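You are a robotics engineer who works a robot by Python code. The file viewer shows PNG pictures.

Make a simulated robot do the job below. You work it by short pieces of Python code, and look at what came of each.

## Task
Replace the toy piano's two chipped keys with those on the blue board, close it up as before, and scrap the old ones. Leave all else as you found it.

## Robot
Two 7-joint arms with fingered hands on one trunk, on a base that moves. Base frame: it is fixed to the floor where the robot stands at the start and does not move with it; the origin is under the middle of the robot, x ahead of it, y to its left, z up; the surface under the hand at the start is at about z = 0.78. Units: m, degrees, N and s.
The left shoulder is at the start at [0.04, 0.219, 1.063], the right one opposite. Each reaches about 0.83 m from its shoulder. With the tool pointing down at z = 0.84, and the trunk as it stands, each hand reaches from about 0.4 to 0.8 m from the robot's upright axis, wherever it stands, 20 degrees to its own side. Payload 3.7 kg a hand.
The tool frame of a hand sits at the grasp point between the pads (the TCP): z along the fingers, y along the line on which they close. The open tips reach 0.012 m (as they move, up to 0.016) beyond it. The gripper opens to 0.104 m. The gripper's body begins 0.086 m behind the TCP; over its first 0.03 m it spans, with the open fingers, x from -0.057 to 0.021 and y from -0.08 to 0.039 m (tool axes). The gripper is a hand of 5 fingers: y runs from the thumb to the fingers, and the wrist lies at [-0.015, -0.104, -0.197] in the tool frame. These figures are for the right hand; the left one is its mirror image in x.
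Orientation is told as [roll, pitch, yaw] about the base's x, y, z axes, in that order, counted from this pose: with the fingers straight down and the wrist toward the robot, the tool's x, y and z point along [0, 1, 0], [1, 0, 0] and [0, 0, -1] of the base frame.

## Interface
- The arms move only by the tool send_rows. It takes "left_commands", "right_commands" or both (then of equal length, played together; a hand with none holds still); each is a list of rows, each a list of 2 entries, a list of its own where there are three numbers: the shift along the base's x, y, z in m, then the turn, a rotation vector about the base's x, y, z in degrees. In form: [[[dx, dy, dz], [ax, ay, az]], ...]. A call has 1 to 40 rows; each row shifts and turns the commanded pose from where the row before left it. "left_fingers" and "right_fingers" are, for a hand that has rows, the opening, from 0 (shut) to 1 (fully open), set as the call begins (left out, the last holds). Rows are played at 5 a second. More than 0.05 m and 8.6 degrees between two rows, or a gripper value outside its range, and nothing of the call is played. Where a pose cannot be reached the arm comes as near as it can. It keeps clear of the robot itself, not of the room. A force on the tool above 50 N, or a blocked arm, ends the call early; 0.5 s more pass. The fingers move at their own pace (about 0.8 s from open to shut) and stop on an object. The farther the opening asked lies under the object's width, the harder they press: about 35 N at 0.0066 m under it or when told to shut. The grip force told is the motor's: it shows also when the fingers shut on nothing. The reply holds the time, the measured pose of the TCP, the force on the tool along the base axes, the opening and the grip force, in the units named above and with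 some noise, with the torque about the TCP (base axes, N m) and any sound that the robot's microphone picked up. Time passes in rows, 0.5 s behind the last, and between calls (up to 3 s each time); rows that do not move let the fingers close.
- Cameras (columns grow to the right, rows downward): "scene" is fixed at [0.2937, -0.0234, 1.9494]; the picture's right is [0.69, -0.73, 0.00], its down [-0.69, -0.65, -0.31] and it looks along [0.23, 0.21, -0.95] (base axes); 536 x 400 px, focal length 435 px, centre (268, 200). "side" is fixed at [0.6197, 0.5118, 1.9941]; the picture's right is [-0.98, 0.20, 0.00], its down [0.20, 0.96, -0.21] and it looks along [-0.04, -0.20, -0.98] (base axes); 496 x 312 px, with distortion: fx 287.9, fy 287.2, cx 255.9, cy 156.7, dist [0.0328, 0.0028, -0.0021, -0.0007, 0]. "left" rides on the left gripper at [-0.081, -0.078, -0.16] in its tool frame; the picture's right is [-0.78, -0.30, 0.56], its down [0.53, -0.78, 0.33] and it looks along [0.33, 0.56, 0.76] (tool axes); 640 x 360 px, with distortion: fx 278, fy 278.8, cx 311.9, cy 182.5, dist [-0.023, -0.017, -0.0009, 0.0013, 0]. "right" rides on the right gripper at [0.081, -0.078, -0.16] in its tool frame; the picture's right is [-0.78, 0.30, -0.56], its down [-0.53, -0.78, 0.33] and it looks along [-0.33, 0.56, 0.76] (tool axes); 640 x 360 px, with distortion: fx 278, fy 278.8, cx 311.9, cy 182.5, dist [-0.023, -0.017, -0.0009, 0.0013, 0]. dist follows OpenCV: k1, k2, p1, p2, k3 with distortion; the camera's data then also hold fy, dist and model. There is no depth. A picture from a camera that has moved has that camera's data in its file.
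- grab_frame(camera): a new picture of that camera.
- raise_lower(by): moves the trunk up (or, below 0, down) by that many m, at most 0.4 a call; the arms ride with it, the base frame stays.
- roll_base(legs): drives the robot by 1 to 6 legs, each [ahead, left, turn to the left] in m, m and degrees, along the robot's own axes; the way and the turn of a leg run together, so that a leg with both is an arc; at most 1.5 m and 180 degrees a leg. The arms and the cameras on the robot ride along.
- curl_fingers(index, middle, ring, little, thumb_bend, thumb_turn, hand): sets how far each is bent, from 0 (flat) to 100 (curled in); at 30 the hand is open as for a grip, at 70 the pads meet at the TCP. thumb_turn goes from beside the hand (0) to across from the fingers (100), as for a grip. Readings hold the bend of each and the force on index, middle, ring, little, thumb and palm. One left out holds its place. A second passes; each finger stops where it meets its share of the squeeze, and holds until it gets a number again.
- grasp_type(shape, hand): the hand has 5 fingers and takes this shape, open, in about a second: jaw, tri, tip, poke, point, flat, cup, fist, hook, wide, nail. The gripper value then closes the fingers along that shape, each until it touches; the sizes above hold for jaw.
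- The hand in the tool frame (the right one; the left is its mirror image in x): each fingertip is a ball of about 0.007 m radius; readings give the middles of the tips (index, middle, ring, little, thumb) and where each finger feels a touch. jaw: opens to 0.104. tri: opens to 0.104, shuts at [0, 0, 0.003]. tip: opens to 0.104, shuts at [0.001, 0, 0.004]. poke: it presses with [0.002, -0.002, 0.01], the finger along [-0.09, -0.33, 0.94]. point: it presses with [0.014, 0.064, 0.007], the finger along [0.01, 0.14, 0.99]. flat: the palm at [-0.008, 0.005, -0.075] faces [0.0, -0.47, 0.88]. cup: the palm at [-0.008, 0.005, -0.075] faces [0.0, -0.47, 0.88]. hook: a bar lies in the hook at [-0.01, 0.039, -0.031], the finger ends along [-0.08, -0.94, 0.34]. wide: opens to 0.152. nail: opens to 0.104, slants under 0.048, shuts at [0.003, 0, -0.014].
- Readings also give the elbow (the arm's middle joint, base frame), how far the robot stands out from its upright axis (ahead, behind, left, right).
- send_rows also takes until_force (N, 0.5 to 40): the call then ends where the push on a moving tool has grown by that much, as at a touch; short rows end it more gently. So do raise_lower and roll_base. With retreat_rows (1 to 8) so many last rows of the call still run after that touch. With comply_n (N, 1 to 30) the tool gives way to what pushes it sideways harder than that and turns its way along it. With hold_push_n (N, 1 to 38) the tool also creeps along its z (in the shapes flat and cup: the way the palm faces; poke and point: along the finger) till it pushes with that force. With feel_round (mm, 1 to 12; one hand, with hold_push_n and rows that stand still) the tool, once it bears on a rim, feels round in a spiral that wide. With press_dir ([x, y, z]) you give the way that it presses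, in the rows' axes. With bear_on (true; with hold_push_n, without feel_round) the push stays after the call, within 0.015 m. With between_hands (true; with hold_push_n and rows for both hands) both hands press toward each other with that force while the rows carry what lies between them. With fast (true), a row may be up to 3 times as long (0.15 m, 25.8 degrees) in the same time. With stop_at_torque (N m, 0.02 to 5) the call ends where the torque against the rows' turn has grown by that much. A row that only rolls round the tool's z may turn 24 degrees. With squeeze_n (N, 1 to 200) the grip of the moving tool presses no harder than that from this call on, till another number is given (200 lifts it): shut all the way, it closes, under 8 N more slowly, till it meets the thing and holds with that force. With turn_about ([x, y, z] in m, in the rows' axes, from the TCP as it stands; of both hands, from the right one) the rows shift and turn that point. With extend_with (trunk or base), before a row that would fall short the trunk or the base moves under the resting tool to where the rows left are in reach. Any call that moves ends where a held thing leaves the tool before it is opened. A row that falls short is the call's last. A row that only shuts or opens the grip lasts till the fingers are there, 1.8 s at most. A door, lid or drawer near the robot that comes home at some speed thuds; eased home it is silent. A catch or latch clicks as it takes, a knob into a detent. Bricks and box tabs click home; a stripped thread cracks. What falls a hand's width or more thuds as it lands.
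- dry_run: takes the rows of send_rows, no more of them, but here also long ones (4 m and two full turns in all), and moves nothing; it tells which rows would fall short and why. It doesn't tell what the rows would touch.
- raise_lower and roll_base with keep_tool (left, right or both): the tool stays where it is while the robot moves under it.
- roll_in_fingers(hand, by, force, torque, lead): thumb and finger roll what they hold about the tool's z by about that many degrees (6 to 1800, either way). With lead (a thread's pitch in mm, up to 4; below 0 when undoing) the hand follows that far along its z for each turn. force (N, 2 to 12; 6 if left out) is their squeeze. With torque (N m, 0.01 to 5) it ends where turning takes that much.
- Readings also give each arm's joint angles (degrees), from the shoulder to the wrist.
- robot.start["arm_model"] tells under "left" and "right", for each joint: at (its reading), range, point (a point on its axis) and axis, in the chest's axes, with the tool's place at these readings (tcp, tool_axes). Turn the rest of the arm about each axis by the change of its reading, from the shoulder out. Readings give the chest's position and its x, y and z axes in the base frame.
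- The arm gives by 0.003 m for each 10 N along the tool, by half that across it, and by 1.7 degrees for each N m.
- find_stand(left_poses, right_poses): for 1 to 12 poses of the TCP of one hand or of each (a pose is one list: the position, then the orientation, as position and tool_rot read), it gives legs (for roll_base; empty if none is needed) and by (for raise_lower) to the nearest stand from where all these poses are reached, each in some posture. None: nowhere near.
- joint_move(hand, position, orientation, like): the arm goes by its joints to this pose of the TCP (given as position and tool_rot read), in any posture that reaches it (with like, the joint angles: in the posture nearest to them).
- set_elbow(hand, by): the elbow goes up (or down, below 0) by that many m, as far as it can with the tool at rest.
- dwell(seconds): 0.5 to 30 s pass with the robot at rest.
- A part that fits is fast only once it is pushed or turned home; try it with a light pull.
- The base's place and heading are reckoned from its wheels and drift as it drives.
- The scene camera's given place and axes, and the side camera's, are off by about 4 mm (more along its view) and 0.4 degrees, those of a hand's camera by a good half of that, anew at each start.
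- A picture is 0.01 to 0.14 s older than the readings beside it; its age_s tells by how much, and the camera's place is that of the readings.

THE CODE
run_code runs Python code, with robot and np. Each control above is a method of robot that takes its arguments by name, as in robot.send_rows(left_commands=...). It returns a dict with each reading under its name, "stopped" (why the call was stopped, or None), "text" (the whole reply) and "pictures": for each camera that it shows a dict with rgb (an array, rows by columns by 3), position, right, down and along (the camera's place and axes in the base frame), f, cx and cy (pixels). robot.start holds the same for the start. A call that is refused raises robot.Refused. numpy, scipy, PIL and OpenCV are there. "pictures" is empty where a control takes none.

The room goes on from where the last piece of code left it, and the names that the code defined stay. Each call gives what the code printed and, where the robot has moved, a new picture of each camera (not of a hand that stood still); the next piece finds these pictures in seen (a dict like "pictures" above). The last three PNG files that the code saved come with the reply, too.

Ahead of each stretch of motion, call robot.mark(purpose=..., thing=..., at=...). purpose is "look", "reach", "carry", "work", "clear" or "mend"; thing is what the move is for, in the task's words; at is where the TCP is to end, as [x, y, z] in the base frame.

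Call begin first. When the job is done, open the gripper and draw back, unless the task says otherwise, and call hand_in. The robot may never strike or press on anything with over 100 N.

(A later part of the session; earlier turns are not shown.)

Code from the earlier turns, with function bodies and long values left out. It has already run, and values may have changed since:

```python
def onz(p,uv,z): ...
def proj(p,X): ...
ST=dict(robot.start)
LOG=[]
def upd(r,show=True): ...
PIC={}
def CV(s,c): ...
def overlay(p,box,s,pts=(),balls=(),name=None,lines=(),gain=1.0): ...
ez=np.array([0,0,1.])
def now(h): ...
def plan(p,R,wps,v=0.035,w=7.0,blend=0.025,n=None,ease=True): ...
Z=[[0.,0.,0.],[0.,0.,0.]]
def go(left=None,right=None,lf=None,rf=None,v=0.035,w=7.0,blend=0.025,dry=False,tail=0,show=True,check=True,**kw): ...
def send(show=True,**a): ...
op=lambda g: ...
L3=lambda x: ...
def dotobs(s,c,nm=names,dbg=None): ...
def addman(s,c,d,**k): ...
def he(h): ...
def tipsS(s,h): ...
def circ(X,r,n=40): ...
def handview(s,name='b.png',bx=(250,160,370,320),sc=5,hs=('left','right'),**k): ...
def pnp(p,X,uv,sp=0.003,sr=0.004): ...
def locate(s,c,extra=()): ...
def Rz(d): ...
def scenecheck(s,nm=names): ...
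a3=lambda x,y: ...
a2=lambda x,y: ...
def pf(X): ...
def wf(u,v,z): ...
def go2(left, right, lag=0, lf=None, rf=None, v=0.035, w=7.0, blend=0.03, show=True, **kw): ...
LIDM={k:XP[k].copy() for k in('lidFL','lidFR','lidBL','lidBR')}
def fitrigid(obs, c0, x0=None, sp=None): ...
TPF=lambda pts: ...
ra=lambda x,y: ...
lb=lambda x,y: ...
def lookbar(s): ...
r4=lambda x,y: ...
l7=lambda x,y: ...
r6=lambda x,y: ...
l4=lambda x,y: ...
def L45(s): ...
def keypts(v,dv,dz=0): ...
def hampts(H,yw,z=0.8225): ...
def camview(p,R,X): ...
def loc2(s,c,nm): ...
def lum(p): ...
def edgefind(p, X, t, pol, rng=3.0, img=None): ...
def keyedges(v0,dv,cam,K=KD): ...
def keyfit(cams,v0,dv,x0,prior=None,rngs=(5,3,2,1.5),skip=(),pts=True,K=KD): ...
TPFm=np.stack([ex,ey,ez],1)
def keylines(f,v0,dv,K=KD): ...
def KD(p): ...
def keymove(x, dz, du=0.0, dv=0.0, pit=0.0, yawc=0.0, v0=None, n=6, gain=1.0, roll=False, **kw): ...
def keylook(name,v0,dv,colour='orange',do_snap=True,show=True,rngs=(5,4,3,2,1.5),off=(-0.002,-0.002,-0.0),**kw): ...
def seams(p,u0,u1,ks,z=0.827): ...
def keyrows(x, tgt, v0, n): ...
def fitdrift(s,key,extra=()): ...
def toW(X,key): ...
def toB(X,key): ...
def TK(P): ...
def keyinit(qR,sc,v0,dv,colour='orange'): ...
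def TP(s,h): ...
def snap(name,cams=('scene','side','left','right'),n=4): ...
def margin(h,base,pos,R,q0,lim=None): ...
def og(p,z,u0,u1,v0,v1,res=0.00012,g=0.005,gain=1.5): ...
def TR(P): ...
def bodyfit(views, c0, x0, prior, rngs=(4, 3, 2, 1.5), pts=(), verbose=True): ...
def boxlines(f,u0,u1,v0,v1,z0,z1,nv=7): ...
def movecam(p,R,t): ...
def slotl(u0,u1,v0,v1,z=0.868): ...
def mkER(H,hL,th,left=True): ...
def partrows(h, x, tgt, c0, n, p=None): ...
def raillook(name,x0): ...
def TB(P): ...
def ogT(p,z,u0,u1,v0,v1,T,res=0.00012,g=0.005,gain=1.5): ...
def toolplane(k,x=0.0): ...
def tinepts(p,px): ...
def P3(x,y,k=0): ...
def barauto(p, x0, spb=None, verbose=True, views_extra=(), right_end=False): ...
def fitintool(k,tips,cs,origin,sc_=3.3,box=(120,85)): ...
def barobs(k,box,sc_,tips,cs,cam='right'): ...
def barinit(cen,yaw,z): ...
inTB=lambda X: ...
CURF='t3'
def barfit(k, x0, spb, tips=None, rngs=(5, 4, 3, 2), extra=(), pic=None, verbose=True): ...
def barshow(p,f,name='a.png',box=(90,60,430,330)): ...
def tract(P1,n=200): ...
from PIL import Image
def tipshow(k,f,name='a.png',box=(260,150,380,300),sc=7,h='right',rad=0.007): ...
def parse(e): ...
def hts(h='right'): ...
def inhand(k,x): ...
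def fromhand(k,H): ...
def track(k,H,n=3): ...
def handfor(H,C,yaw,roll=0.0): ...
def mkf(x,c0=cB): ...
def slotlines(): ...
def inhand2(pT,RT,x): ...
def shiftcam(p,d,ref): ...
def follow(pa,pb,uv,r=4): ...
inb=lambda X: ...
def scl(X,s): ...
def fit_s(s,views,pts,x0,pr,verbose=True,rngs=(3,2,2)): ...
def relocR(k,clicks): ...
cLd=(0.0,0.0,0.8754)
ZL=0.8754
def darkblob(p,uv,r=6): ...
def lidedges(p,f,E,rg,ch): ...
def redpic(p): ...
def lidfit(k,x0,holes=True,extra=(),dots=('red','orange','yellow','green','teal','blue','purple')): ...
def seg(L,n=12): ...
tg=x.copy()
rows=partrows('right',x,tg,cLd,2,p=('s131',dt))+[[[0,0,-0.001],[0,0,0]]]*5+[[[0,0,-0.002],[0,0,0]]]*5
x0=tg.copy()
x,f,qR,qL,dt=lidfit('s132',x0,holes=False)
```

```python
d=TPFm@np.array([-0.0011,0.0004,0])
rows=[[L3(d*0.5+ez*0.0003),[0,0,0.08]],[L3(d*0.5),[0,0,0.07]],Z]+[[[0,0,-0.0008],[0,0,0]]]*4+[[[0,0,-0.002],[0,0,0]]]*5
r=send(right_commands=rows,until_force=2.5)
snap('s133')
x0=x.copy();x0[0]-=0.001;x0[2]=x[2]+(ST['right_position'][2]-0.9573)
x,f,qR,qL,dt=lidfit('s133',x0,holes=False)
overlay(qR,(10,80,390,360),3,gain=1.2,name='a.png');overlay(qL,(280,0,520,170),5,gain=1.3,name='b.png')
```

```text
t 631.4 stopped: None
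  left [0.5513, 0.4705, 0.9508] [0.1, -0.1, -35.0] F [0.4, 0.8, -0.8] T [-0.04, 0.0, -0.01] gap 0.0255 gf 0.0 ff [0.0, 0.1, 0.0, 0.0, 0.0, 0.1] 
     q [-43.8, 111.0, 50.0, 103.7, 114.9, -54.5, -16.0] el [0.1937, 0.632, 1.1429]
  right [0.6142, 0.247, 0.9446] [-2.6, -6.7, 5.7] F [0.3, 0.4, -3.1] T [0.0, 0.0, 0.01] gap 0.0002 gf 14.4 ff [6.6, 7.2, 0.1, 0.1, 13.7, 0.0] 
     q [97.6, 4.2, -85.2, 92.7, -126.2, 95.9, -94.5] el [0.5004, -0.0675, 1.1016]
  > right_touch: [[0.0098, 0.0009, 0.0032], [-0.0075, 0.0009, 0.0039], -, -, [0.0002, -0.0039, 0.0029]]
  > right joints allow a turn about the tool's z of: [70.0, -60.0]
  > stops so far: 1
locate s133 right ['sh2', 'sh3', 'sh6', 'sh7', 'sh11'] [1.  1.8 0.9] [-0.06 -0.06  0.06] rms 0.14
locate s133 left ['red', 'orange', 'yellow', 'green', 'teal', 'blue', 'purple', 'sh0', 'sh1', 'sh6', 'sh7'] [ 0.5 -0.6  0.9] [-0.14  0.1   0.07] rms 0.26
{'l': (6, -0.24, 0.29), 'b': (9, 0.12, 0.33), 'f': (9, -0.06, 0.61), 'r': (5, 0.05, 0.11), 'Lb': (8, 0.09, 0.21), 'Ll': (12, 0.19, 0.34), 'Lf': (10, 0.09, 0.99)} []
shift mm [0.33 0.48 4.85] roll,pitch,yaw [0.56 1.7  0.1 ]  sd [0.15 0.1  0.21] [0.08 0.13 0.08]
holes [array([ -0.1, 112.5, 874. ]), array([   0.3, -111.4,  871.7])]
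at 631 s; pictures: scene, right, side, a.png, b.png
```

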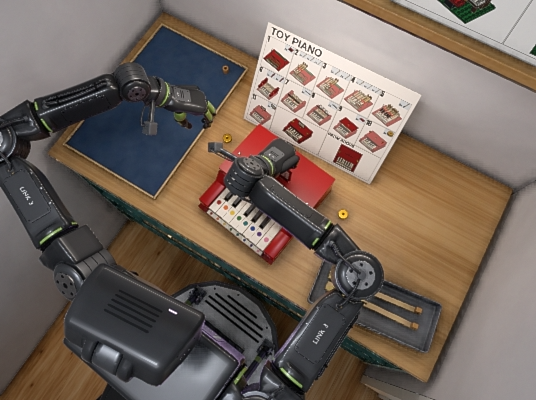

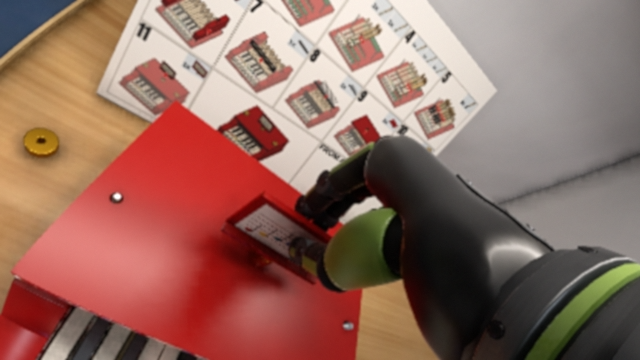

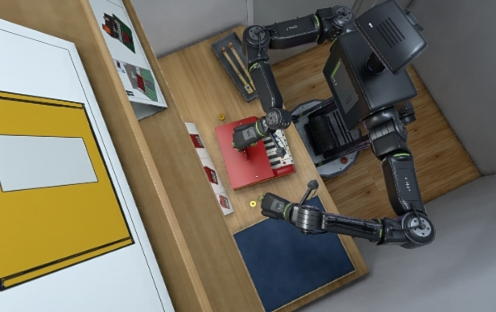

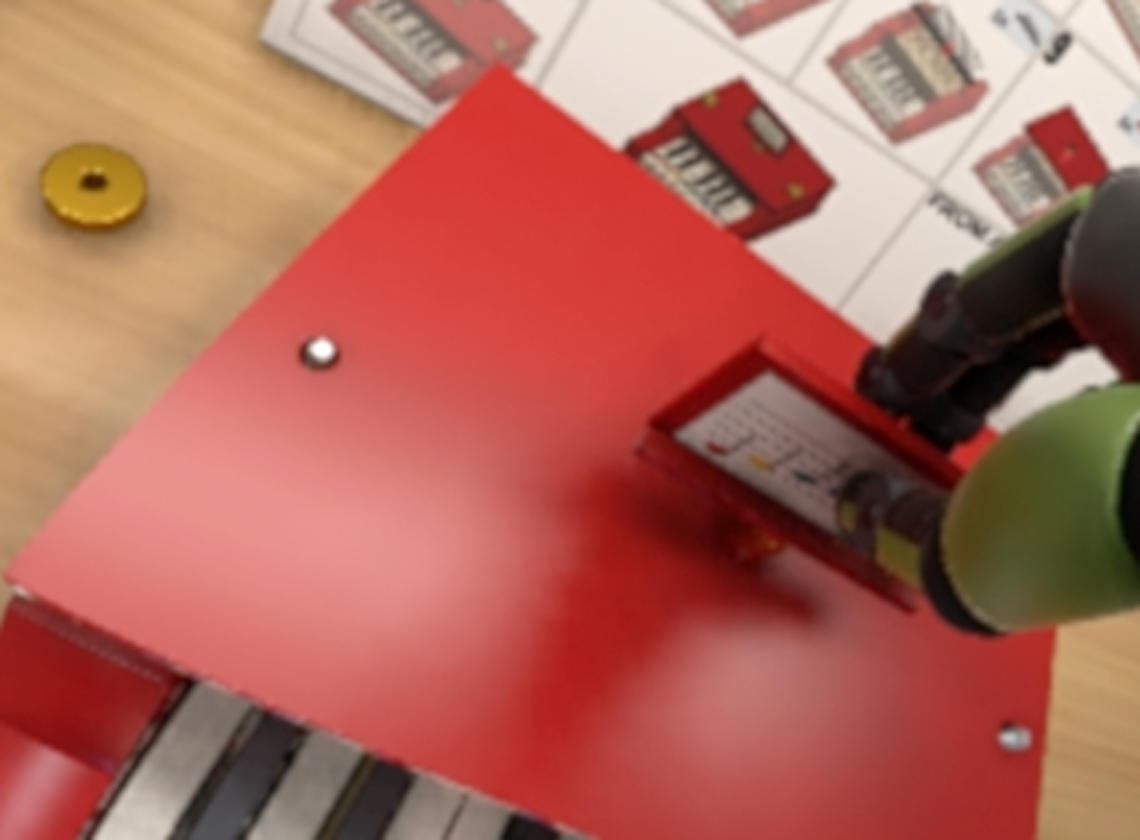

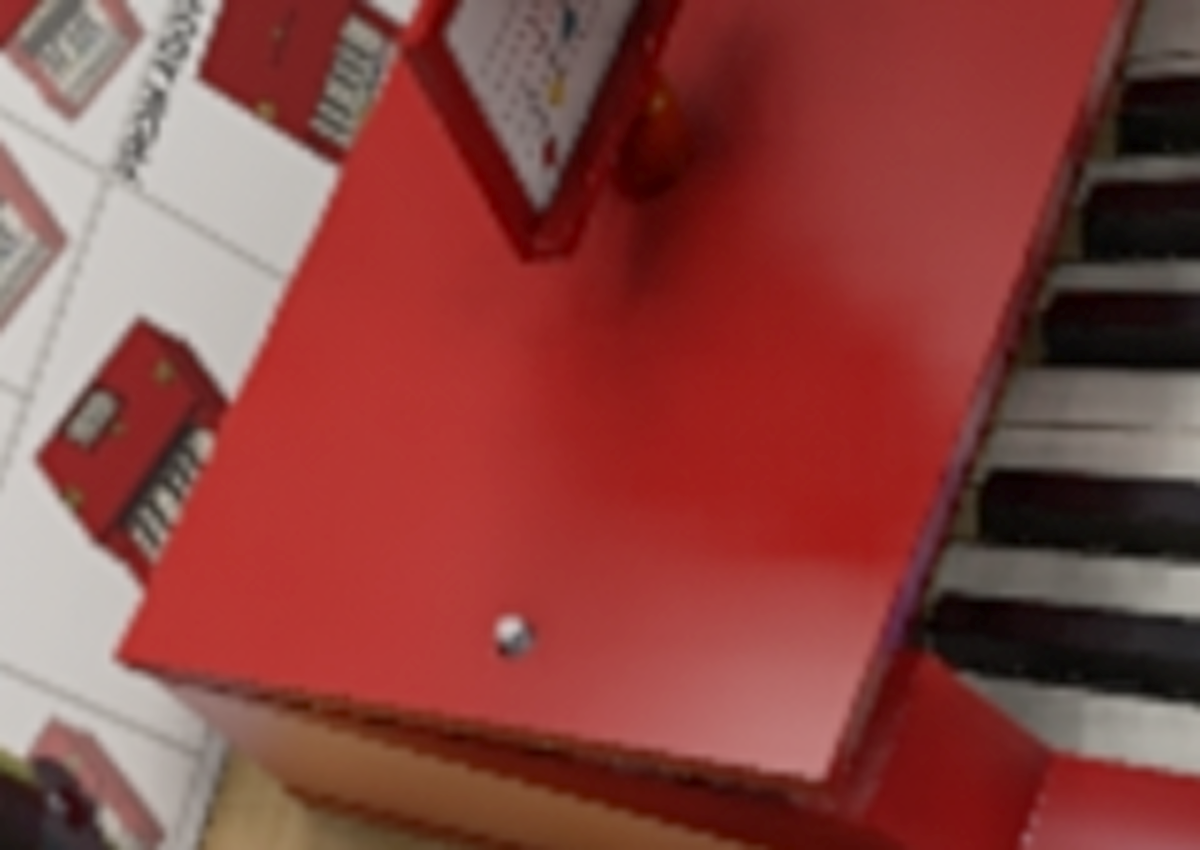

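```python
d=TPFm@np.array([-0.0003,0.0001,0])
rows=[[L3(d+ez*-0.0015),L3(TPFm@np.array([-0.1,0,0]))]]*4+[[[0,0,-0.001],[0,0,0]]]*5
r=send(right_commands=rows,until_force=7)
snap('s134')
x,f,qR,qL,dt=lidfit('s134',np.zeros(6),holes=False)
overlay(qR,(10,80,390,360),3,gain=1.2,pts=[LIDM[k] for k in LIDM],name='a.png');overlay(qL,(280,0,520,170),5,gain=1.3,pts=[LIDM[k] for k in LIDM],name='b.png')
```

```text
t 633.7 stopped: stopped in row 9 (right hand): the force on the tool changed by as much as was asked; the commanded pose now lies on the row's line, as far along as the tool got
  left [0.5513, 0.4703, 0.9508] [0.1, -0.1, -35.0] F [0.9, 0.7, -0.4] T [-0.03, 0.02, 0.0] gap 0.0255 gf 0.1 ff [0.0, 0.0, 0.0, 0.0, 0.1, 0.1] 
     q [-43.8, 111.1, 50.0, 103.6, 114.9, -54.4, -16.1] el [0.1934, 0.6329, 1.1453]
  right [0.6124, 0.2469, 0.9392] [-3.0, -6.9, 5.8] F [0.1, -0.7, 0.4] T [0.02, 0.01, 0.01] gap 0.0002 gf 14.2 ff [7.2, 7.5, 0.1, 0.1, 15.1, 0.0] 
     q [97.3, 3.9, -85.9, 92.9, -126.7, 95.9, -94.1] el [0.5005, -0.0638, 1.0983]
  > right_touch: [[0.0096, -0.0003, 0.0024], [-0.0114, -0.0001, 0.0038], -, -, [0.0001, -0.0049, 0.0032]]
  > right joints allow a turn about the tool's z of: [70.0, -60.0]
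  > stops so far: 1
  > stopped in row 9 (right hand): the force on the tool changed by as much as was asked; the commanded pose now lies on the row's line, as far along as the tool got
locate s134 right ['sh2', 'sh3', 'sh6', 'sh7', 'sh11'] [0.4 1.1 0.1] [-0.02 -0.03  0.02] rms 0.10
locate s134 left ['red', 'orange', 'yellow', 'green', 'teal', 'blue', 'purple', 'sh0', 'sh1', 'sh6', 'sh7'] [ 0.5 -0.7  0.9] [-0.14  0.1   0.06] rms 0.27
{'l': (5, -0.05, 0.07), 'b': (9, 0.05, 0.35), 'f': (9, 0.09, 0.47), 'r': (5, 0.01, 0.17), 'Lb': (9, 0.14, 0.35), 'Ll': (12, 0.11, 0.45), 'Lf': (10, -0.16, 0.85)} []
shift mm [ 0.2  -0.77 -0.77] roll,pitch,yaw [-0.29 -0.73 -0.42]  sd [0.16 0.13 0.27] [0.09 0.17 0.1 ]
holes [array([  1.1, 111.2, 866.7]), array([  -0.5, -112.8,  867.8])]
at 634 s; pictures: scene, right, side, a.png, b.png
```

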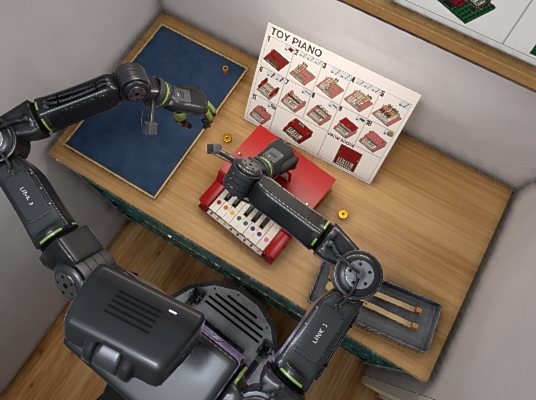

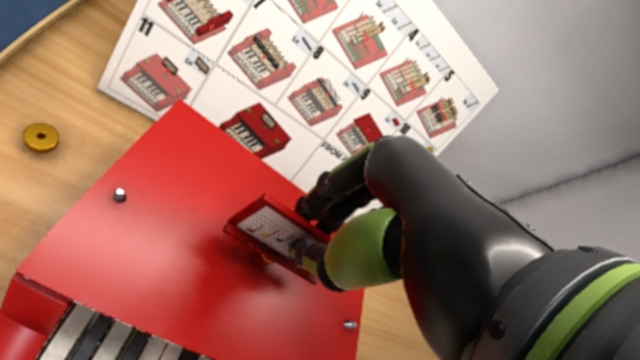

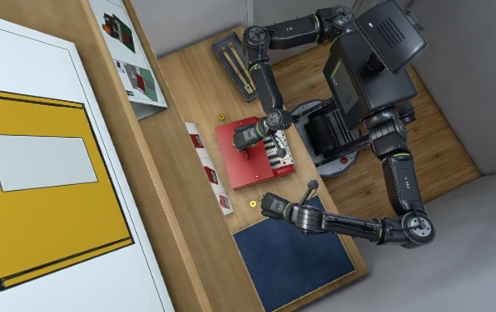

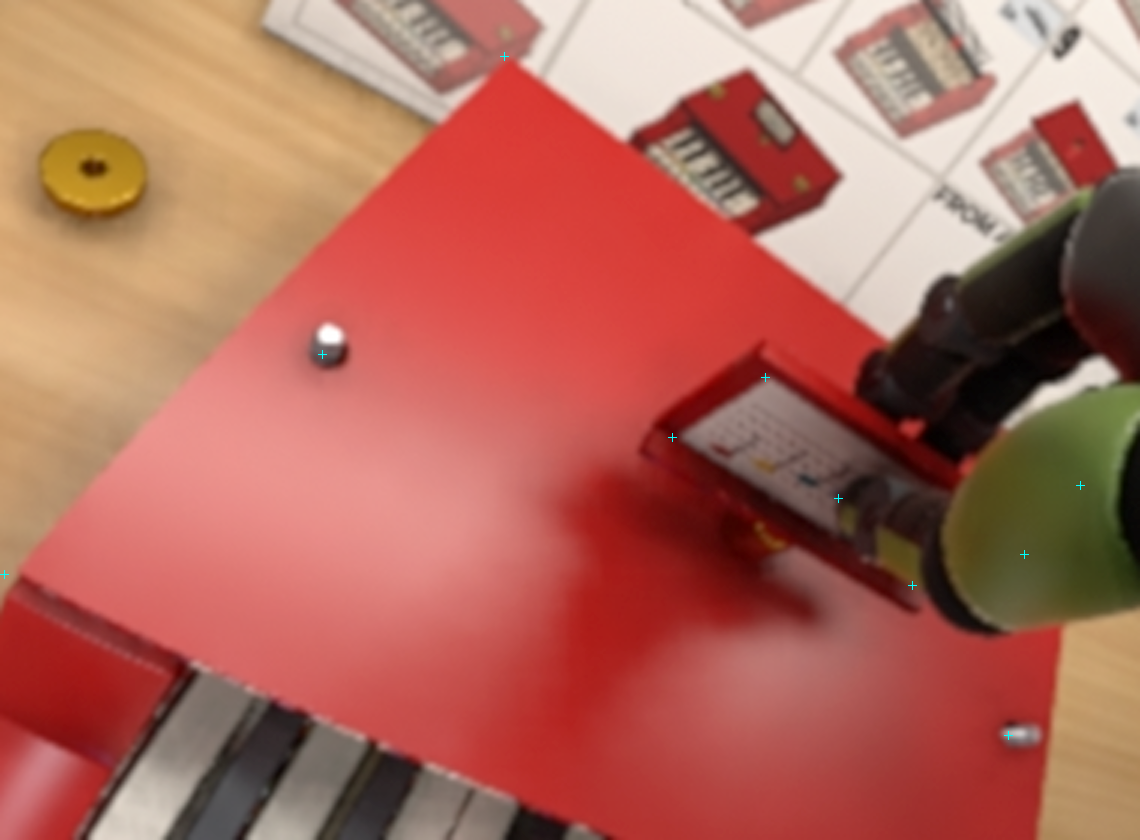

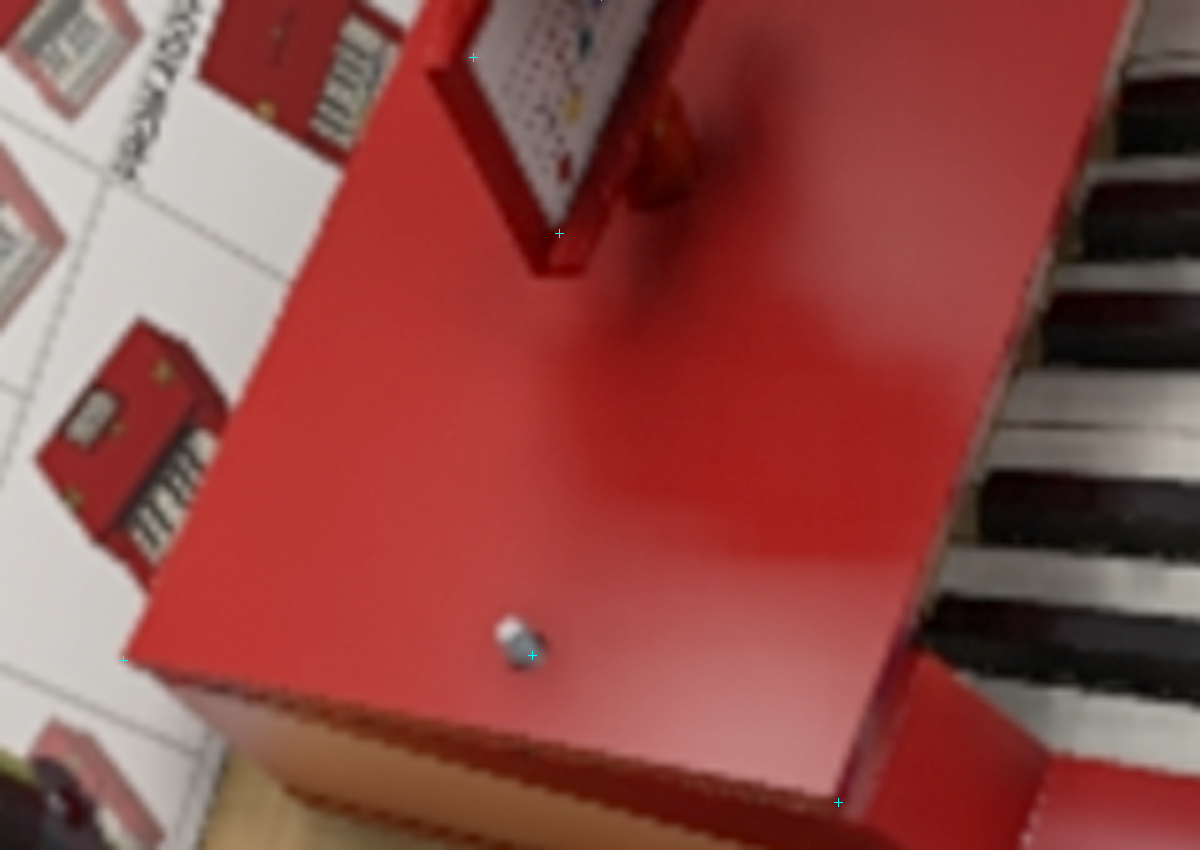

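```python
for i in list(range(4,12))+list(range(16,30)):
    d=parse(LOG[i])
    ex2={k:v for k,v in d.items() if not k.startswith(('left_','right_','chest','robot x','stands','trunk','clock'))}
    h='right' if i<17 else 'left'
    print(i,d['clock'],h,d[h+'_position'],d[h+'_tool_rot'],d[h+'_joint angles'],'gap',d[h+'_finger_gap'],'ff',d[h+'_finger forces'],'F',d[h+'_contact_force'],ex2)
    other=[ln for ln in LOG[i].split('\n') if ':' not in ln and ln.strip()]
    if other: print('    ',other)
```

```text
4 13.3 right [0.6027, 0.1341, 0.9308] [0.1, 0.0, 25.0] [93.8, 27.2, -83.2, 109.7, -116.7, 79.2, -117.0] gap 0.0427 ff [0.0, 0.0, 0.0, 0.0, 0.0, 0.0] F [-0.2, 0.6, -0.9] {"left joints allow a turn about the tool's z of": '[190.0, -160.0]', "right joints allow a turn about the tool's z of": '[320.0, -40.0]', 'stops so far': '1'}
5 13.8 right [0.6027, 0.134, 0.9309] [0.1, 0.0, 25.0] [93.8, 27.2, -83.2, 109.7, -116.7, 79.2, -117.0] gap 0.0427 ff [0.1, 0.0, 0.0, 0.0, 0.0, 0.1] F [0.1, 0.0, 0.0] {'stops so far': '1'}
6 14.3 right [0.6027, 0.134, 0.9308] [0.1, 0.0, 25.0] [93.8, 27.2, -83.2, 109.7, -116.7, 79.2, -117.0] gap 0.0427 ff [0.0, 0.0, 0.0, 0.0, 0.0, 0.0] F [-0.7, -0.8, 0.2] {'stops so far': '1'}
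7 14.8 right [0.6027, 0.134, 0.9308] [0.1, 0.0, 25.0] [93.8, 27.2, -83.2, 109.7, -116.7, 79.2, -117.0] gap 0.0427 ff [0.1, 0.0, 0.0, 0.0, 0.0, 0.1] F [-0.3, -0.3, 0.6] {'stops so far': '1'}
8 17.1 right [0.6044, 0.1353, 0.8879] [0.0, 0.1, 24.9] [89.6, 27.3, -86.3, 110.4, -122.3, 76.4, -114.9] gap 0.0427 ff [0.0, 0.1, 0.0, 0.0, 0.0, 0.0] F [0.2, -0.2, -0.8] {"left joints allow a turn about the tool's z of": '[190.0, -140.0]', "right joints allow a turn about the tool's z of": '[320.0, -40.0]', 'stops so far': '1'}
9 49.9 right [0.6054, 0.1352, 0.8899] [-0.6, 0.1, 25.2] [117.3, 21.6, -118.1, 110.1, -110.4, 51.8, -102.2] gap 0.0262 ff [0.0, 0.0, 0.1, 0.0, 0.1, 0.0] F [1.2, 0.3, 0.3] {'stops so far': '1', 'fingers rolled': '-360.0', 'strokes': '3'}
10 122.0 right [0.6037, 0.1337, 0.893] [-1.2, 0.7, 45.9] [115.1, 26.4, -116.4, 107.3, -99.9, 41.9, -133.6] gap 0.0307 ff [0.0, 0.1, 0.0, 0.0, 0.0, 0.0] F [0.3, -0.9, -0.3] {'stops so far': '1', 'fingers rolled': '-920.0', 'strokes': '6'}
11 153.3 right [0.605, 0.1358, 0.899] [-1.4, 1.0, 45.9] [116.5, 25.9, -116.9, 106.9, -98.0, 41.8, -134.6] gap 0.0192 ff [7.6, 0.1, 0.1, 0.1, 7.5, 0.0] F [-0.3, 0.6, -0.3] {'stops so far': '1', 'fingers rolled': '-360.0', 'strokes': '3', 'stopped': 'it has come off its thread and is still held'}
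16 162.6 right [0.6648, -0.0108, 0.9012] [0.2, 0.2, 21.9] [120.6, 42.5, -124.0, 106.4, -101.0, 45.6, -127.9] gap 0.047 ff [0.0, 0.0, 0.0, 0.0, 0.0, 0.0] F [-1.2, -0.2, 0.7] {"right joints allow a turn about the tool's z of": '[180.0, -20.0]', 'stops so far': '1'}
17 229.5 left [0.5838, 0.3584, 0.8939] [-0.1, -1.0, 105.5] [106.3, 27.8, -108.5, 91.8, 92.0, -115.1, 160.4] gap 0.0272 ff [0.0, 0.0, 0.0, 0.1, 0.0, 0.0] F [0.1, 0.2, -0.8] {'stops so far': '1', 'fingers rolled': '-840.0', 'strokes': '6'}
18 288.3 left [0.5834, 0.36, 0.9014] [0.1, -1.3, 106.3] [111.8, 25.9, -114.7, 90.9, 97.1, -111.9, 159.9] gap 0.0187 ff [7.7, 0.1, 0.0, 0.0, 7.6, 0.0] F [0.5, 0.6, 0.0] {'stops so far': '1', 'fingers rolled': '-720.0', 'strokes': '5', 'stopped': 'it has come off its thread and is still held'}
19 289.8 left [0.5842, 0.3596, 0.9195] [0.0, -1.0, 106.3] [119.2, 23.2, -122.5, 90.3, 103.5, -107.4, 157.4] gap 0.0187 ff [7.6, 0.1, 0.0, 0.0, 7.5, 0.0] F [-0.3, 0.4, -0.4] {"left joints allow a turn about the tool's z of": '[310.0, -30.0]', 'stops so far': '1'}
20 293.7 left [0.6197, 0.4579, 0.807] [-0.3, -1.1, 15.2] [107.1, 62.3, -122.3, 110.5, 52.5, -55.0, 75.5] gap 0.0187 ff [7.5, 0.0, 0.1, 0.0, 7.7, 0.1] F [0.6, -0.2, -0.4] {"left joints allow a turn about the tool's z of": '[200.0, -130.0]', 'stops so far': '1'}
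21 295.6 left [0.621, 0.4544, 0.7958] [0.4, -1.2, 15.2] [105.0, 61.0, -122.2, 110.0, 50.1, -55.0, 77.6] gap 0.0186 ff [7.9, 0.1, 0.0, 0.1, 7.9, 0.0] F [-0.2, -0.3, 1.1] {"left joints allow a turn about the tool's z of": '[30.0, -130.0]', 'stops so far': '1', 'stopped in row 7 (left hand)': "the force on the tool changed by as much as was asked; the commanded pose now lies on the row's line, as far along as the tool got"}
22 297.9 left [0.6211, 0.4545, 0.796] [0.4, -1.2, 15.2] [105.0, 61.1, -122.1, 110.1, 50.1, -55.1, 77.6] gap 0.0468 ff [0.0, 0.1, 0.0, 0.0, 0.1, 0.0] F [-0.3, -0.4, 0.6] {"left joints allow a turn about the tool's z of": '[30.0, -130.0]', 'stops so far': '1'}
23 301.4 left [0.609, 0.2478, 0.9803] [0.0, 0.1, 5.5] [123.2, 35.1, -107.2, 110.8, 79.7, -74.0, 78.9] gap 0.047 ff [0.0, 0.1, 0.1, 0.1, 0.0, 0.1] F [0.2, -0.3, 0.7] {"left joints allow a turn about the tool's z of": '[170.0, -140.0]', 'stops so far': '1'}
24 302.3 left [0.609, 0.2479, 0.9802] [0.0, 0.1, 5.5] [123.2, 35.2, -107.2, 110.8, 79.7, -74.0, 78.9] gap 0.1004 ff [0.1, 0.0, 0.0, 0.1, 0.1, 0.0] F [-0.1, 0.2, 0.5] {'stops so far': '1'}
25 303.8 left [0.608, 0.2461, 0.941] [0.0, 0.0, 4.9] [119.8, 35.1, -110.3, 113.4, 74.1, -71.0, 83.0] gap 0.0242 ff [0.0, 0.0, 0.0, 0.0, 0.1, 0.1] F [-0.5, 0.0, -1.3] {"left joints allow a turn about the tool's z of": '[210.0, -130.0]', 'stops so far': '1'}
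26 305.1 left [0.608, 0.2461, 0.9412] [0.0, 0.0, 4.9] [119.9, 35.1, -110.2, 113.4, 74.2, -71.0, 83.0] gap 0.0002 ff [3.9, 3.3, 0.0, 0.0, 6.3, 0.1] F [0.9, -1.0, 0.0] {"left joints allow a turn about the tool's z of": '[210.0, -130.0]', 'stops so far': '1'}
27 306.7 left [0.6087, 0.2471, 0.9482] [0.0, 0.0, 4.9] [120.5, 35.2, -109.6, 113.2, 75.1, -71.6, 82.3] gap 0.0001 ff [5.0, 4.4, 0.0, 0.0, 8.9, 0.1] F [0.2, 0.7, -2.7] {"left joints allow a turn about the tool's z of": '[210.0, -140.0]', 'stops so far': '1'}
28 308.2 left [0.6076, 0.2463, 0.9422] [0.0, 0.0, 4.9] [119.8, 35.1, -109.9, 113.6, 74.1, -71.4, 83.1] gap 0.0 ff [5.6, 5.2, 0.1, 0.0, 8.7, 0.0] F [0.9, -0.5, -1.5] {"left joints allow a turn about the tool's z of": '[210.0, -130.0]', 'stops so far': '1'}
29 309.7 left [0.6071, 0.2467, 0.9412] [0.0, 0.0, 4.9] [119.6, 35.0, -109.9, 113.5, 74.0, -71.3, 83.2] gap 0.0358 ff [0.1, 0.0, 0.0, 0.0, 0.0, 0.0] F [-0.5, 0.1, -0.6] {"left joints allow a turn about the tool's z of": '[210.0, -130.0]', 'stops so far': '1'}
at 634 s; pictures: none, as the robot has not moved
```

```python
def holeat(p,X,r=4): 
    uv=proj(p,X)[0]
    for it in range(2): uv=darkblob(p,uv,r)
    return uv
NR0=np.array([0.679,0.057,0.794]);NL0=np.array([0.620,0.454,0.794])
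ims=[]
for nm,X0_,V in (('R',NR0,[('s102','right'),('s116','right'),('s104','right'),('s126','scene'),('s126','side')]),('L',NL0,[('s134','left'),('s134','right'),('s125','right'),('s126','scene'),('s126','side')])):
    row=[]
    for k,c in V:
        p_=CV(k,c)
        if k=='s134': p_=qL if c=='left' else qR
        uv0=proj(p_,X0_)[0]
        if not(22<uv0[0]<p_['rgb'].shape[1]-22 and 22<uv0[1]<p_['rgb'].shape[0]-22): row.append(np.zeros((240,240,3),np.uint8));continue
        uv=holeat(p_,X0_,5 if c in('left','right') else 2);X=onz(p_,uv,0.794);print(nm,k,c,X.round(4))
        bx=tuple(int(v) for v in (uv0[0]-20,uv0[1]-20,uv0[0]-20+40,uv0[1]-20+40));bx=(bx[0],bx[1],bx[0]+40,bx[1]+40)
        row.append(overlay(p_,bx,6,pts=[X],lines=[[X+0.013*np.array([np.cos(t),np.sin(t),0]) for t in np.linspace(0,2*np.pi,30)]],gain=1.2))
    ims.append(np.hstack(row))
Image.fromarray(np.vstack(ims)).save('a.png')
```

```text
R s102 right [0.6751 0.0534 0.794 ]
R s116 right [0.6764 0.0547 0.794 ]
R s126 scene [0.6767 0.0569 0.794 ]
R s126 side [0.6709 0.0645 0.794 ]
L s134 left [0.6186 0.4535 0.794 ]
L s134 right [0.6184 0.4528 0.794 ]
L s125 right [0.6199 0.4522 0.794 ]
L s126 scene [0.6177 0.4533 0.794 ]
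L s126 side [0.6202 0.455  0.794 ]
at 634 s; pictures: a.png
```

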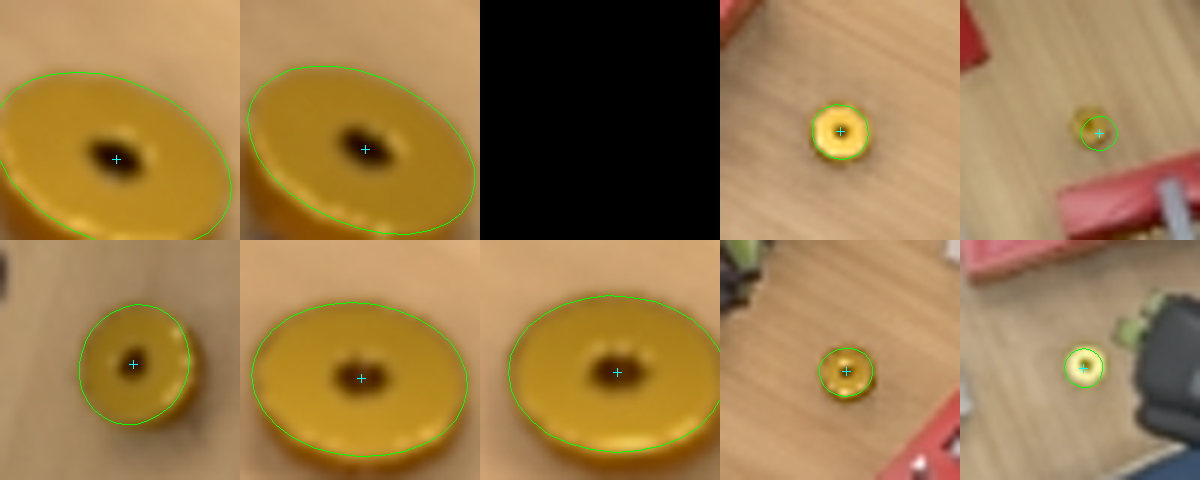

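```python
NR=np.array([0.6765,0.0555,0.794]);NL=np.array([0.6187,0.4532,0.794]);NRb=toB(NR,CURF);NLb=toB(NL,CURF)
SRw=wf(0,-0.1122,0.886);SLw=wf(0,0.112,0.886)
for y0,y1 in ((-10,-130),(10,-130),(0,-160)):
    W=[(NLb+[0,0,0.05],[0,0,-25]),(NLb,[0,0,-25]),(NLb+[0,0,0.13],[0,0,y0]),(toB(SLw,CURF)+[0,0,0.03],[0,0,y0]),(toB(SLw,CURF)+[0,0,0.005],[0,0,y0]),(toB(SLw,CURF)+[0,0,0.005],[0,0,(y0+y1)/2]),(toB(SLw,CURF)+[0,0,0.005],[0,0,y1])]
    go(left=W,v=0.045,w=8.4,dry=True)
p0,R0_=now('right')
W=[(p0+R0_@np.array([0,0,-0.03]),R0_),([0.625,0.18,0.985],[0,-2,12]),([NRb[0]-0.003,NRb[1],0.92],[0,0,20]),([NRb[0],NRb[1],0.85],[0,0,20])]
go(right=W,dry=True)
robot.mark(purpose='clear',thing='lid',at=L3(p0+[0,0,0.035]))
r=send(right_commands=[Z],right_fingers=op(0.024),show=False);print(ST['right_finger_gap'],ST['right_finger forces'])
assert max(ST['right_finger forces'])<1.5
robot.mark(purpose='reach',thing='right thumb nut',at=L3(NRb))
r=go(right=W,v=0.03,blend=0.02)
r=upd(robot.grasp_type(shape='tip',hand='right'),False)
snap('s135');p_=CV('s135','right');uv=holeat(p_,NR,6);X=onz(p_,uv,0.794);print(X,ST['right_fingertips'])
overlay(p_,(150,100,420,330),4,pts=[X],lines=[[X+0.013*np.array([np.cos(t),np.sin(t),0]) for t in np.linspace(0,2*np.pi,30)]],name='a.png')
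```

```text
26 left hand would fall short: row 24, 25 (row 24: joint 1, 2 at its end (1 is at the shoulder); short by 0.002 m and 6.0 degrees; another posture of the arm reaches the last pose; with extend_with the robot looks for a place from which the rows are in reach)
left fingertips at the last pose, as now bent (base frame): [[0.565, 0.348, 0.889], [0.579, 0.337, 0.89], [0.608, 0.346, 0.948], [0.618, 0.34, 0.955], [0.597, 0.372, 0.89]]
30 left hand would fall short: row 28, 29 (row 28: joint 1, 2 at its end (1 is at the shoulder); short by 0.002 m and 6.0 degrees; another posture of the arm reaches the last pose; with extend_with the robot looks for a place from which the rows are in reach)
left fingertips at the last pose, as now bent (base frame): [[0.565, 0.348, 0.889], [0.579, 0.337, 0.89], [0.608, 0.346, 0.948], [0.618, 0.339, 0.955], [0.597, 0.372, 0.89]]
31 left hand would fall short: row 26, 27, 28, 29, 30 (row 26: joint 1, 2 at its end (1 is at the shoulder); short by 0.001 m and 7.0 degrees; another posture of the arm reaches the last pose; with extend_with the robot looks for a place from which the rows are in reach)
left fingertips at the last pose, as now bent (base frame): [[0.563, 0.359, 0.889], [0.569, 0.342, 0.89], [0.599, 0.336, 0.948], [0.604, 0.325, 0.955], [0.603, 0.364, 0.89]]
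12 every row is in reach
right fingertips at the last pose, as now bent (base frame): [[0.68, 0.068, 0.846], [0.686, 0.049, 0.845], [0.682, 0.033, 0.915], [0.686, 0.021, 0.92], [0.668, 0.054, 0.846]]
0.0246 [0.0, 0.0, 0.0, 0.1, 0.0, 0.0]
t 638.0 stopped: None
  left [0.5512, 0.4703, 0.9508] [0.1, -0.1, -35.0] F [0.1, 0.4, 0.1] T [0.02, 0.01, -0.03] gap 0.0255 gf 0.1 ff [0.0, 0.1, 0.0, 0.1, 0.1, 0.0] 
     q [-43.8, 110.9, 50.0, 103.6, 115.0, -54.5, -16.3] el [0.1945, 0.6321, 1.1427]
  right [0.6777, 0.0574, 0.8492] [-0.1, 0.0, 19.9] F [0.2, -1.2, 0.3] T [0.0, 0.0, 0.03] gap 0.0246 gf 0.1 ff [0.1, 0.0, 0.0, 0.1, 0.1, 0.0] 
     q [83.5, 40.4, -83.6, 103.1, -123.6, 69.7, -125.9] el [0.4608, -0.2597, 1.0333]
  > right joints allow a turn about the tool's z of: [150.0, -30.0]
  > stops so far: 1
[0.6777 0.055  0.794 ] [[0.0003, 0.0579, 0.0027], [-0.0085, -0.0042, -0.0429], [-0.025, -0.007, -0.0554], [-0.0375, -0.0087, -0.0628], [-0.0001, -0.0592, 0.0018]]
at 639 s; pictures: scene, right, side, a.png
```

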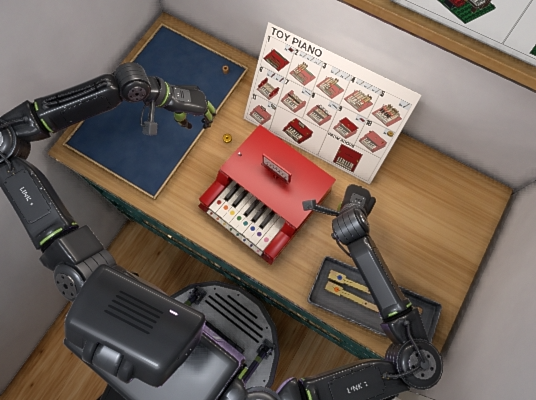

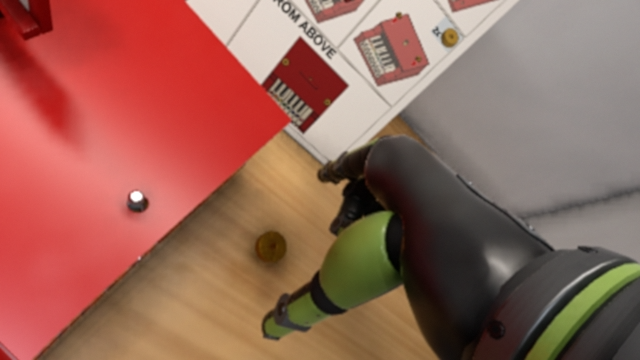

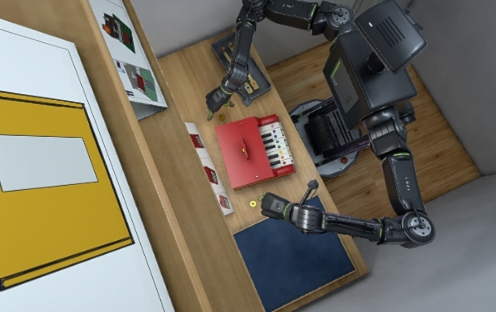

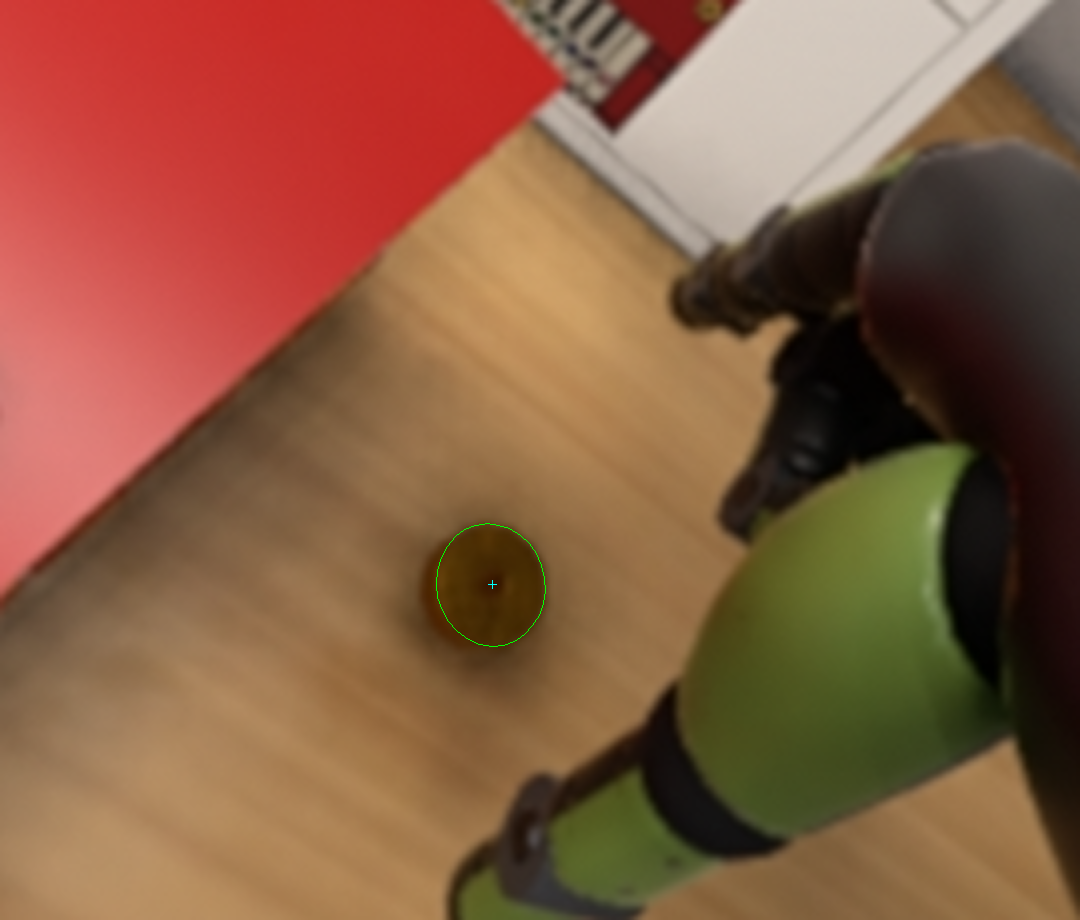

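```python
NR=X.copy();NRb=toB(NR,CURF)
r=go(right=[([NRb[0],NRb[1],0.7945],[0,0,20])],rf=op(0.036),v=0.012,squeeze_n=8)
def nutfit(k,h,X0,z=None,show=None,pic=None):
    p_=CV(k,h) if pic is None else pic
    uv=holeat(p_,X0,6);X=onz(p_,uv,X0[2] if z is None else z);pT,RT=TP(k,h);st=PIC[k]['st']
    print(k,'nut in tool',(RT.T@(X-pT)*1e3).round(1),'tips',(np.array(st[h+'_fingertips'])[[0,4]]*1e3).round(1).tolist())
    if show:
        u0=uv.astype(int);overlay(p_,(u0[0]-50,u0[1]-60,u0[0]+50,u0[1]+60),8,pts=[X],lines=[[X+0.013*np.array([np.cos(t),np.sin(t),0]) for t in np.linspace(0,2*np.pi,30)]],gain=1.8,name=show)
    return X
snap('s136');X=nutfit('s136','right',NR,show='a.png')
```

```text
t 640.8 stopped: None
  left [0.5512, 0.4703, 0.9509] [0.1, -0.1, -35.0] F [-0.5, 0.1, 0.1] T [-0.02, 0.0, 0.04] gap 0.0255 gf 0.0 ff [0.0, 0.0, 0.1, 0.0, 0.1, 0.0] 
     q [-43.8, 110.9, 50.0, 103.6, 115.0, -54.5, -16.3] el [0.1945, 0.6321, 1.1427]
  right [0.6796, 0.0577, 0.7953] [-0.1, -0.1, 19.9] F [-0.7, -0.5, 0.1] T [-0.03, -0.04, 0.02] gap 0.0353 gf 0.1 ff [0.0, 0.1, 0.0, 0.0, 0.1, 0.0] 
     q [78.0, 39.9, -86.1, 101.2, -129.7, 64.6, -124.1] el [0.4576, -0.2583, 1.0066]
  > right joints allow a turn about the tool's z of: [150.0, -30.0]
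  > stops so far: 1
s136 nut in tool [ 0.  -1.9  1.2] tips [[-0.1, 25.0, 3.9], [-0.6, -26.4, 3.4]]
at 641 s; pictures: scene, right, side, a.png
```

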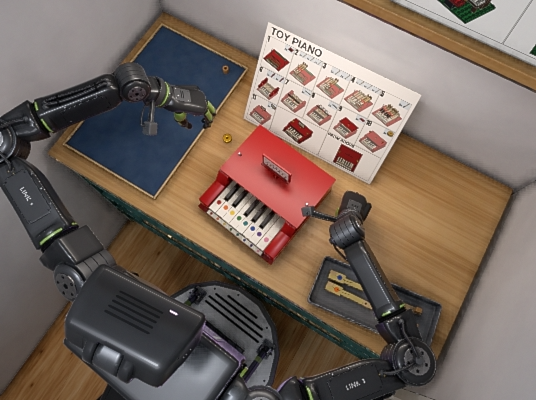

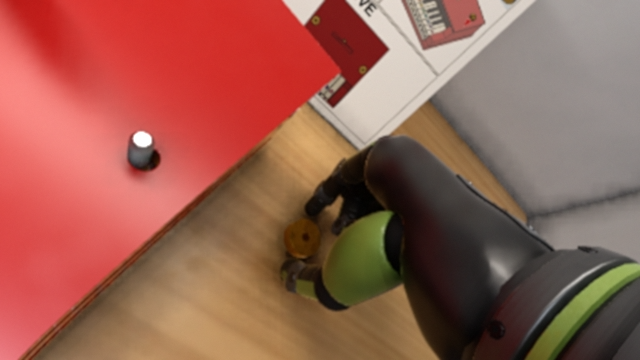

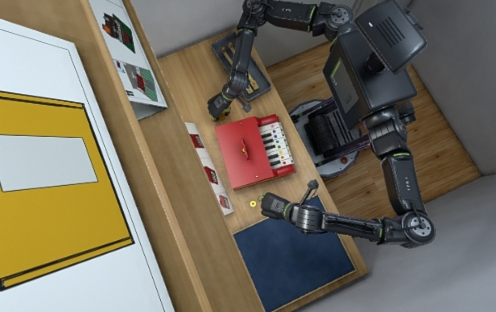

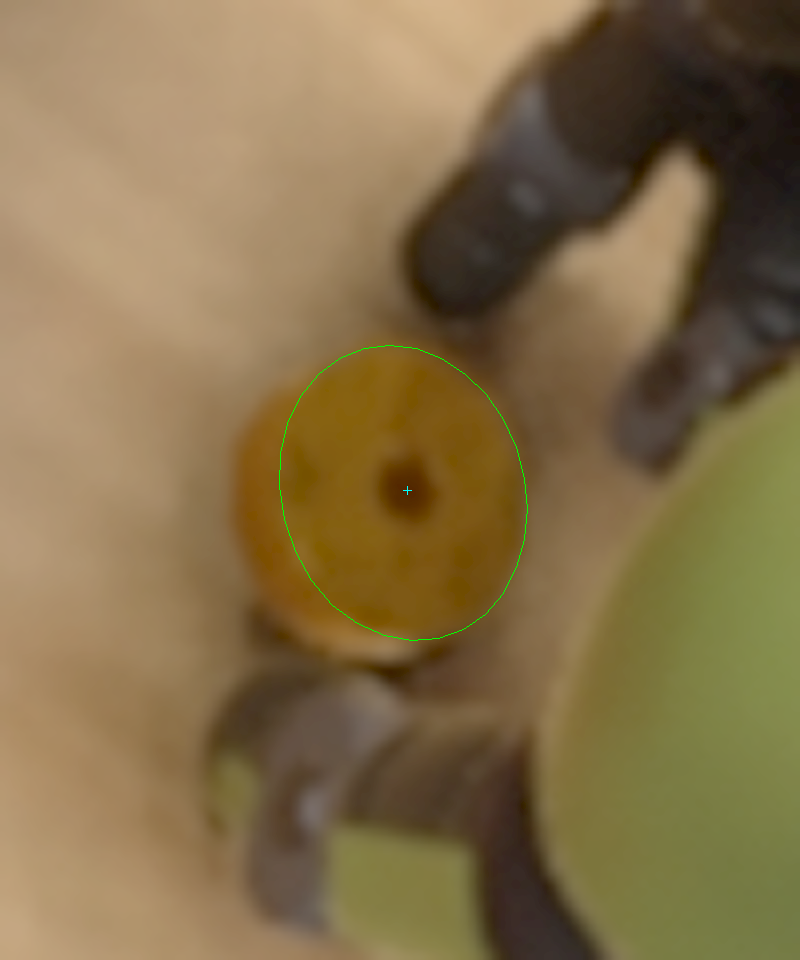

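```python
p0,R0_=now('right')
r=send(right_commands=[[L3(R0_@np.array([0,-0.0012,0.001])),[0,0,0]],Z,Z,Z],right_fingers=0.0,squeeze_n=8)
print(ST['right_fingertips'])
snap('s137');X=nutfit('s137','right',X,show='a.png')
overlay(CV('s137','right'),(110,115,180,185),10,gain=1.5,pts=[SRw,wf(0,-0.1122,0.8754)],name='b.png')
```

```text
t 642.1 stopped: None
  left [0.5513, 0.4703, 0.9508] [0.1, -0.1, -35.0] F [0.6, 0.7, 0.7] T [0.02, 0.03, 0.02] gap 0.0255 gf 0.1 ff [0.1, 0.0, 0.0, 0.0, 0.1, 0.0] 
     q [-43.9, 110.9, 50.0, 103.6, 115.0, -54.5, -16.3] el [0.1945, 0.6321, 1.1427]
  right [0.6779, 0.0573, 0.7957] [-0.1, 0.0, 19.8] F [0.5, -0.6, 0.1] T [0.02, -0.03, -0.01] gap 0.0228 gf 8.0 ff [6.3, 0.0, 0.0, 0.1, 6.3, 0.0] 
     q [77.9, 40.0, -86.2, 101.4, -129.9, 64.6, -124.0] el [0.4575, -0.2619, 1.0078]
  > left_mean force: [-0.21, -0.13, -0.14]
  > right_mean force: [0.06, -0.28, 0.28]
  > right_touch: [[0.0009, 0.0127, 0.0045], -, -, -, [-0.0003, -0.0118, 0.0029]]
  > right joints allow a turn about the tool's z of: [150.0, -30.0]
  > stops so far: 1
[[0.0002, 0.0185, 0.0037], [-0.0087, -0.0044, -0.0501], [-0.0254, -0.0065, -0.0575], [-0.036, -0.008, -0.0639], [0.0001, -0.0174, 0.0037]]
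s137 nut in tool [-0.2  0.  -0. ] tips [[0.2, 18.5, 3.7], [0.1, -17.4, 3.7]]
at 642 s; pictures: scene, right, side, a.png, b.png
```

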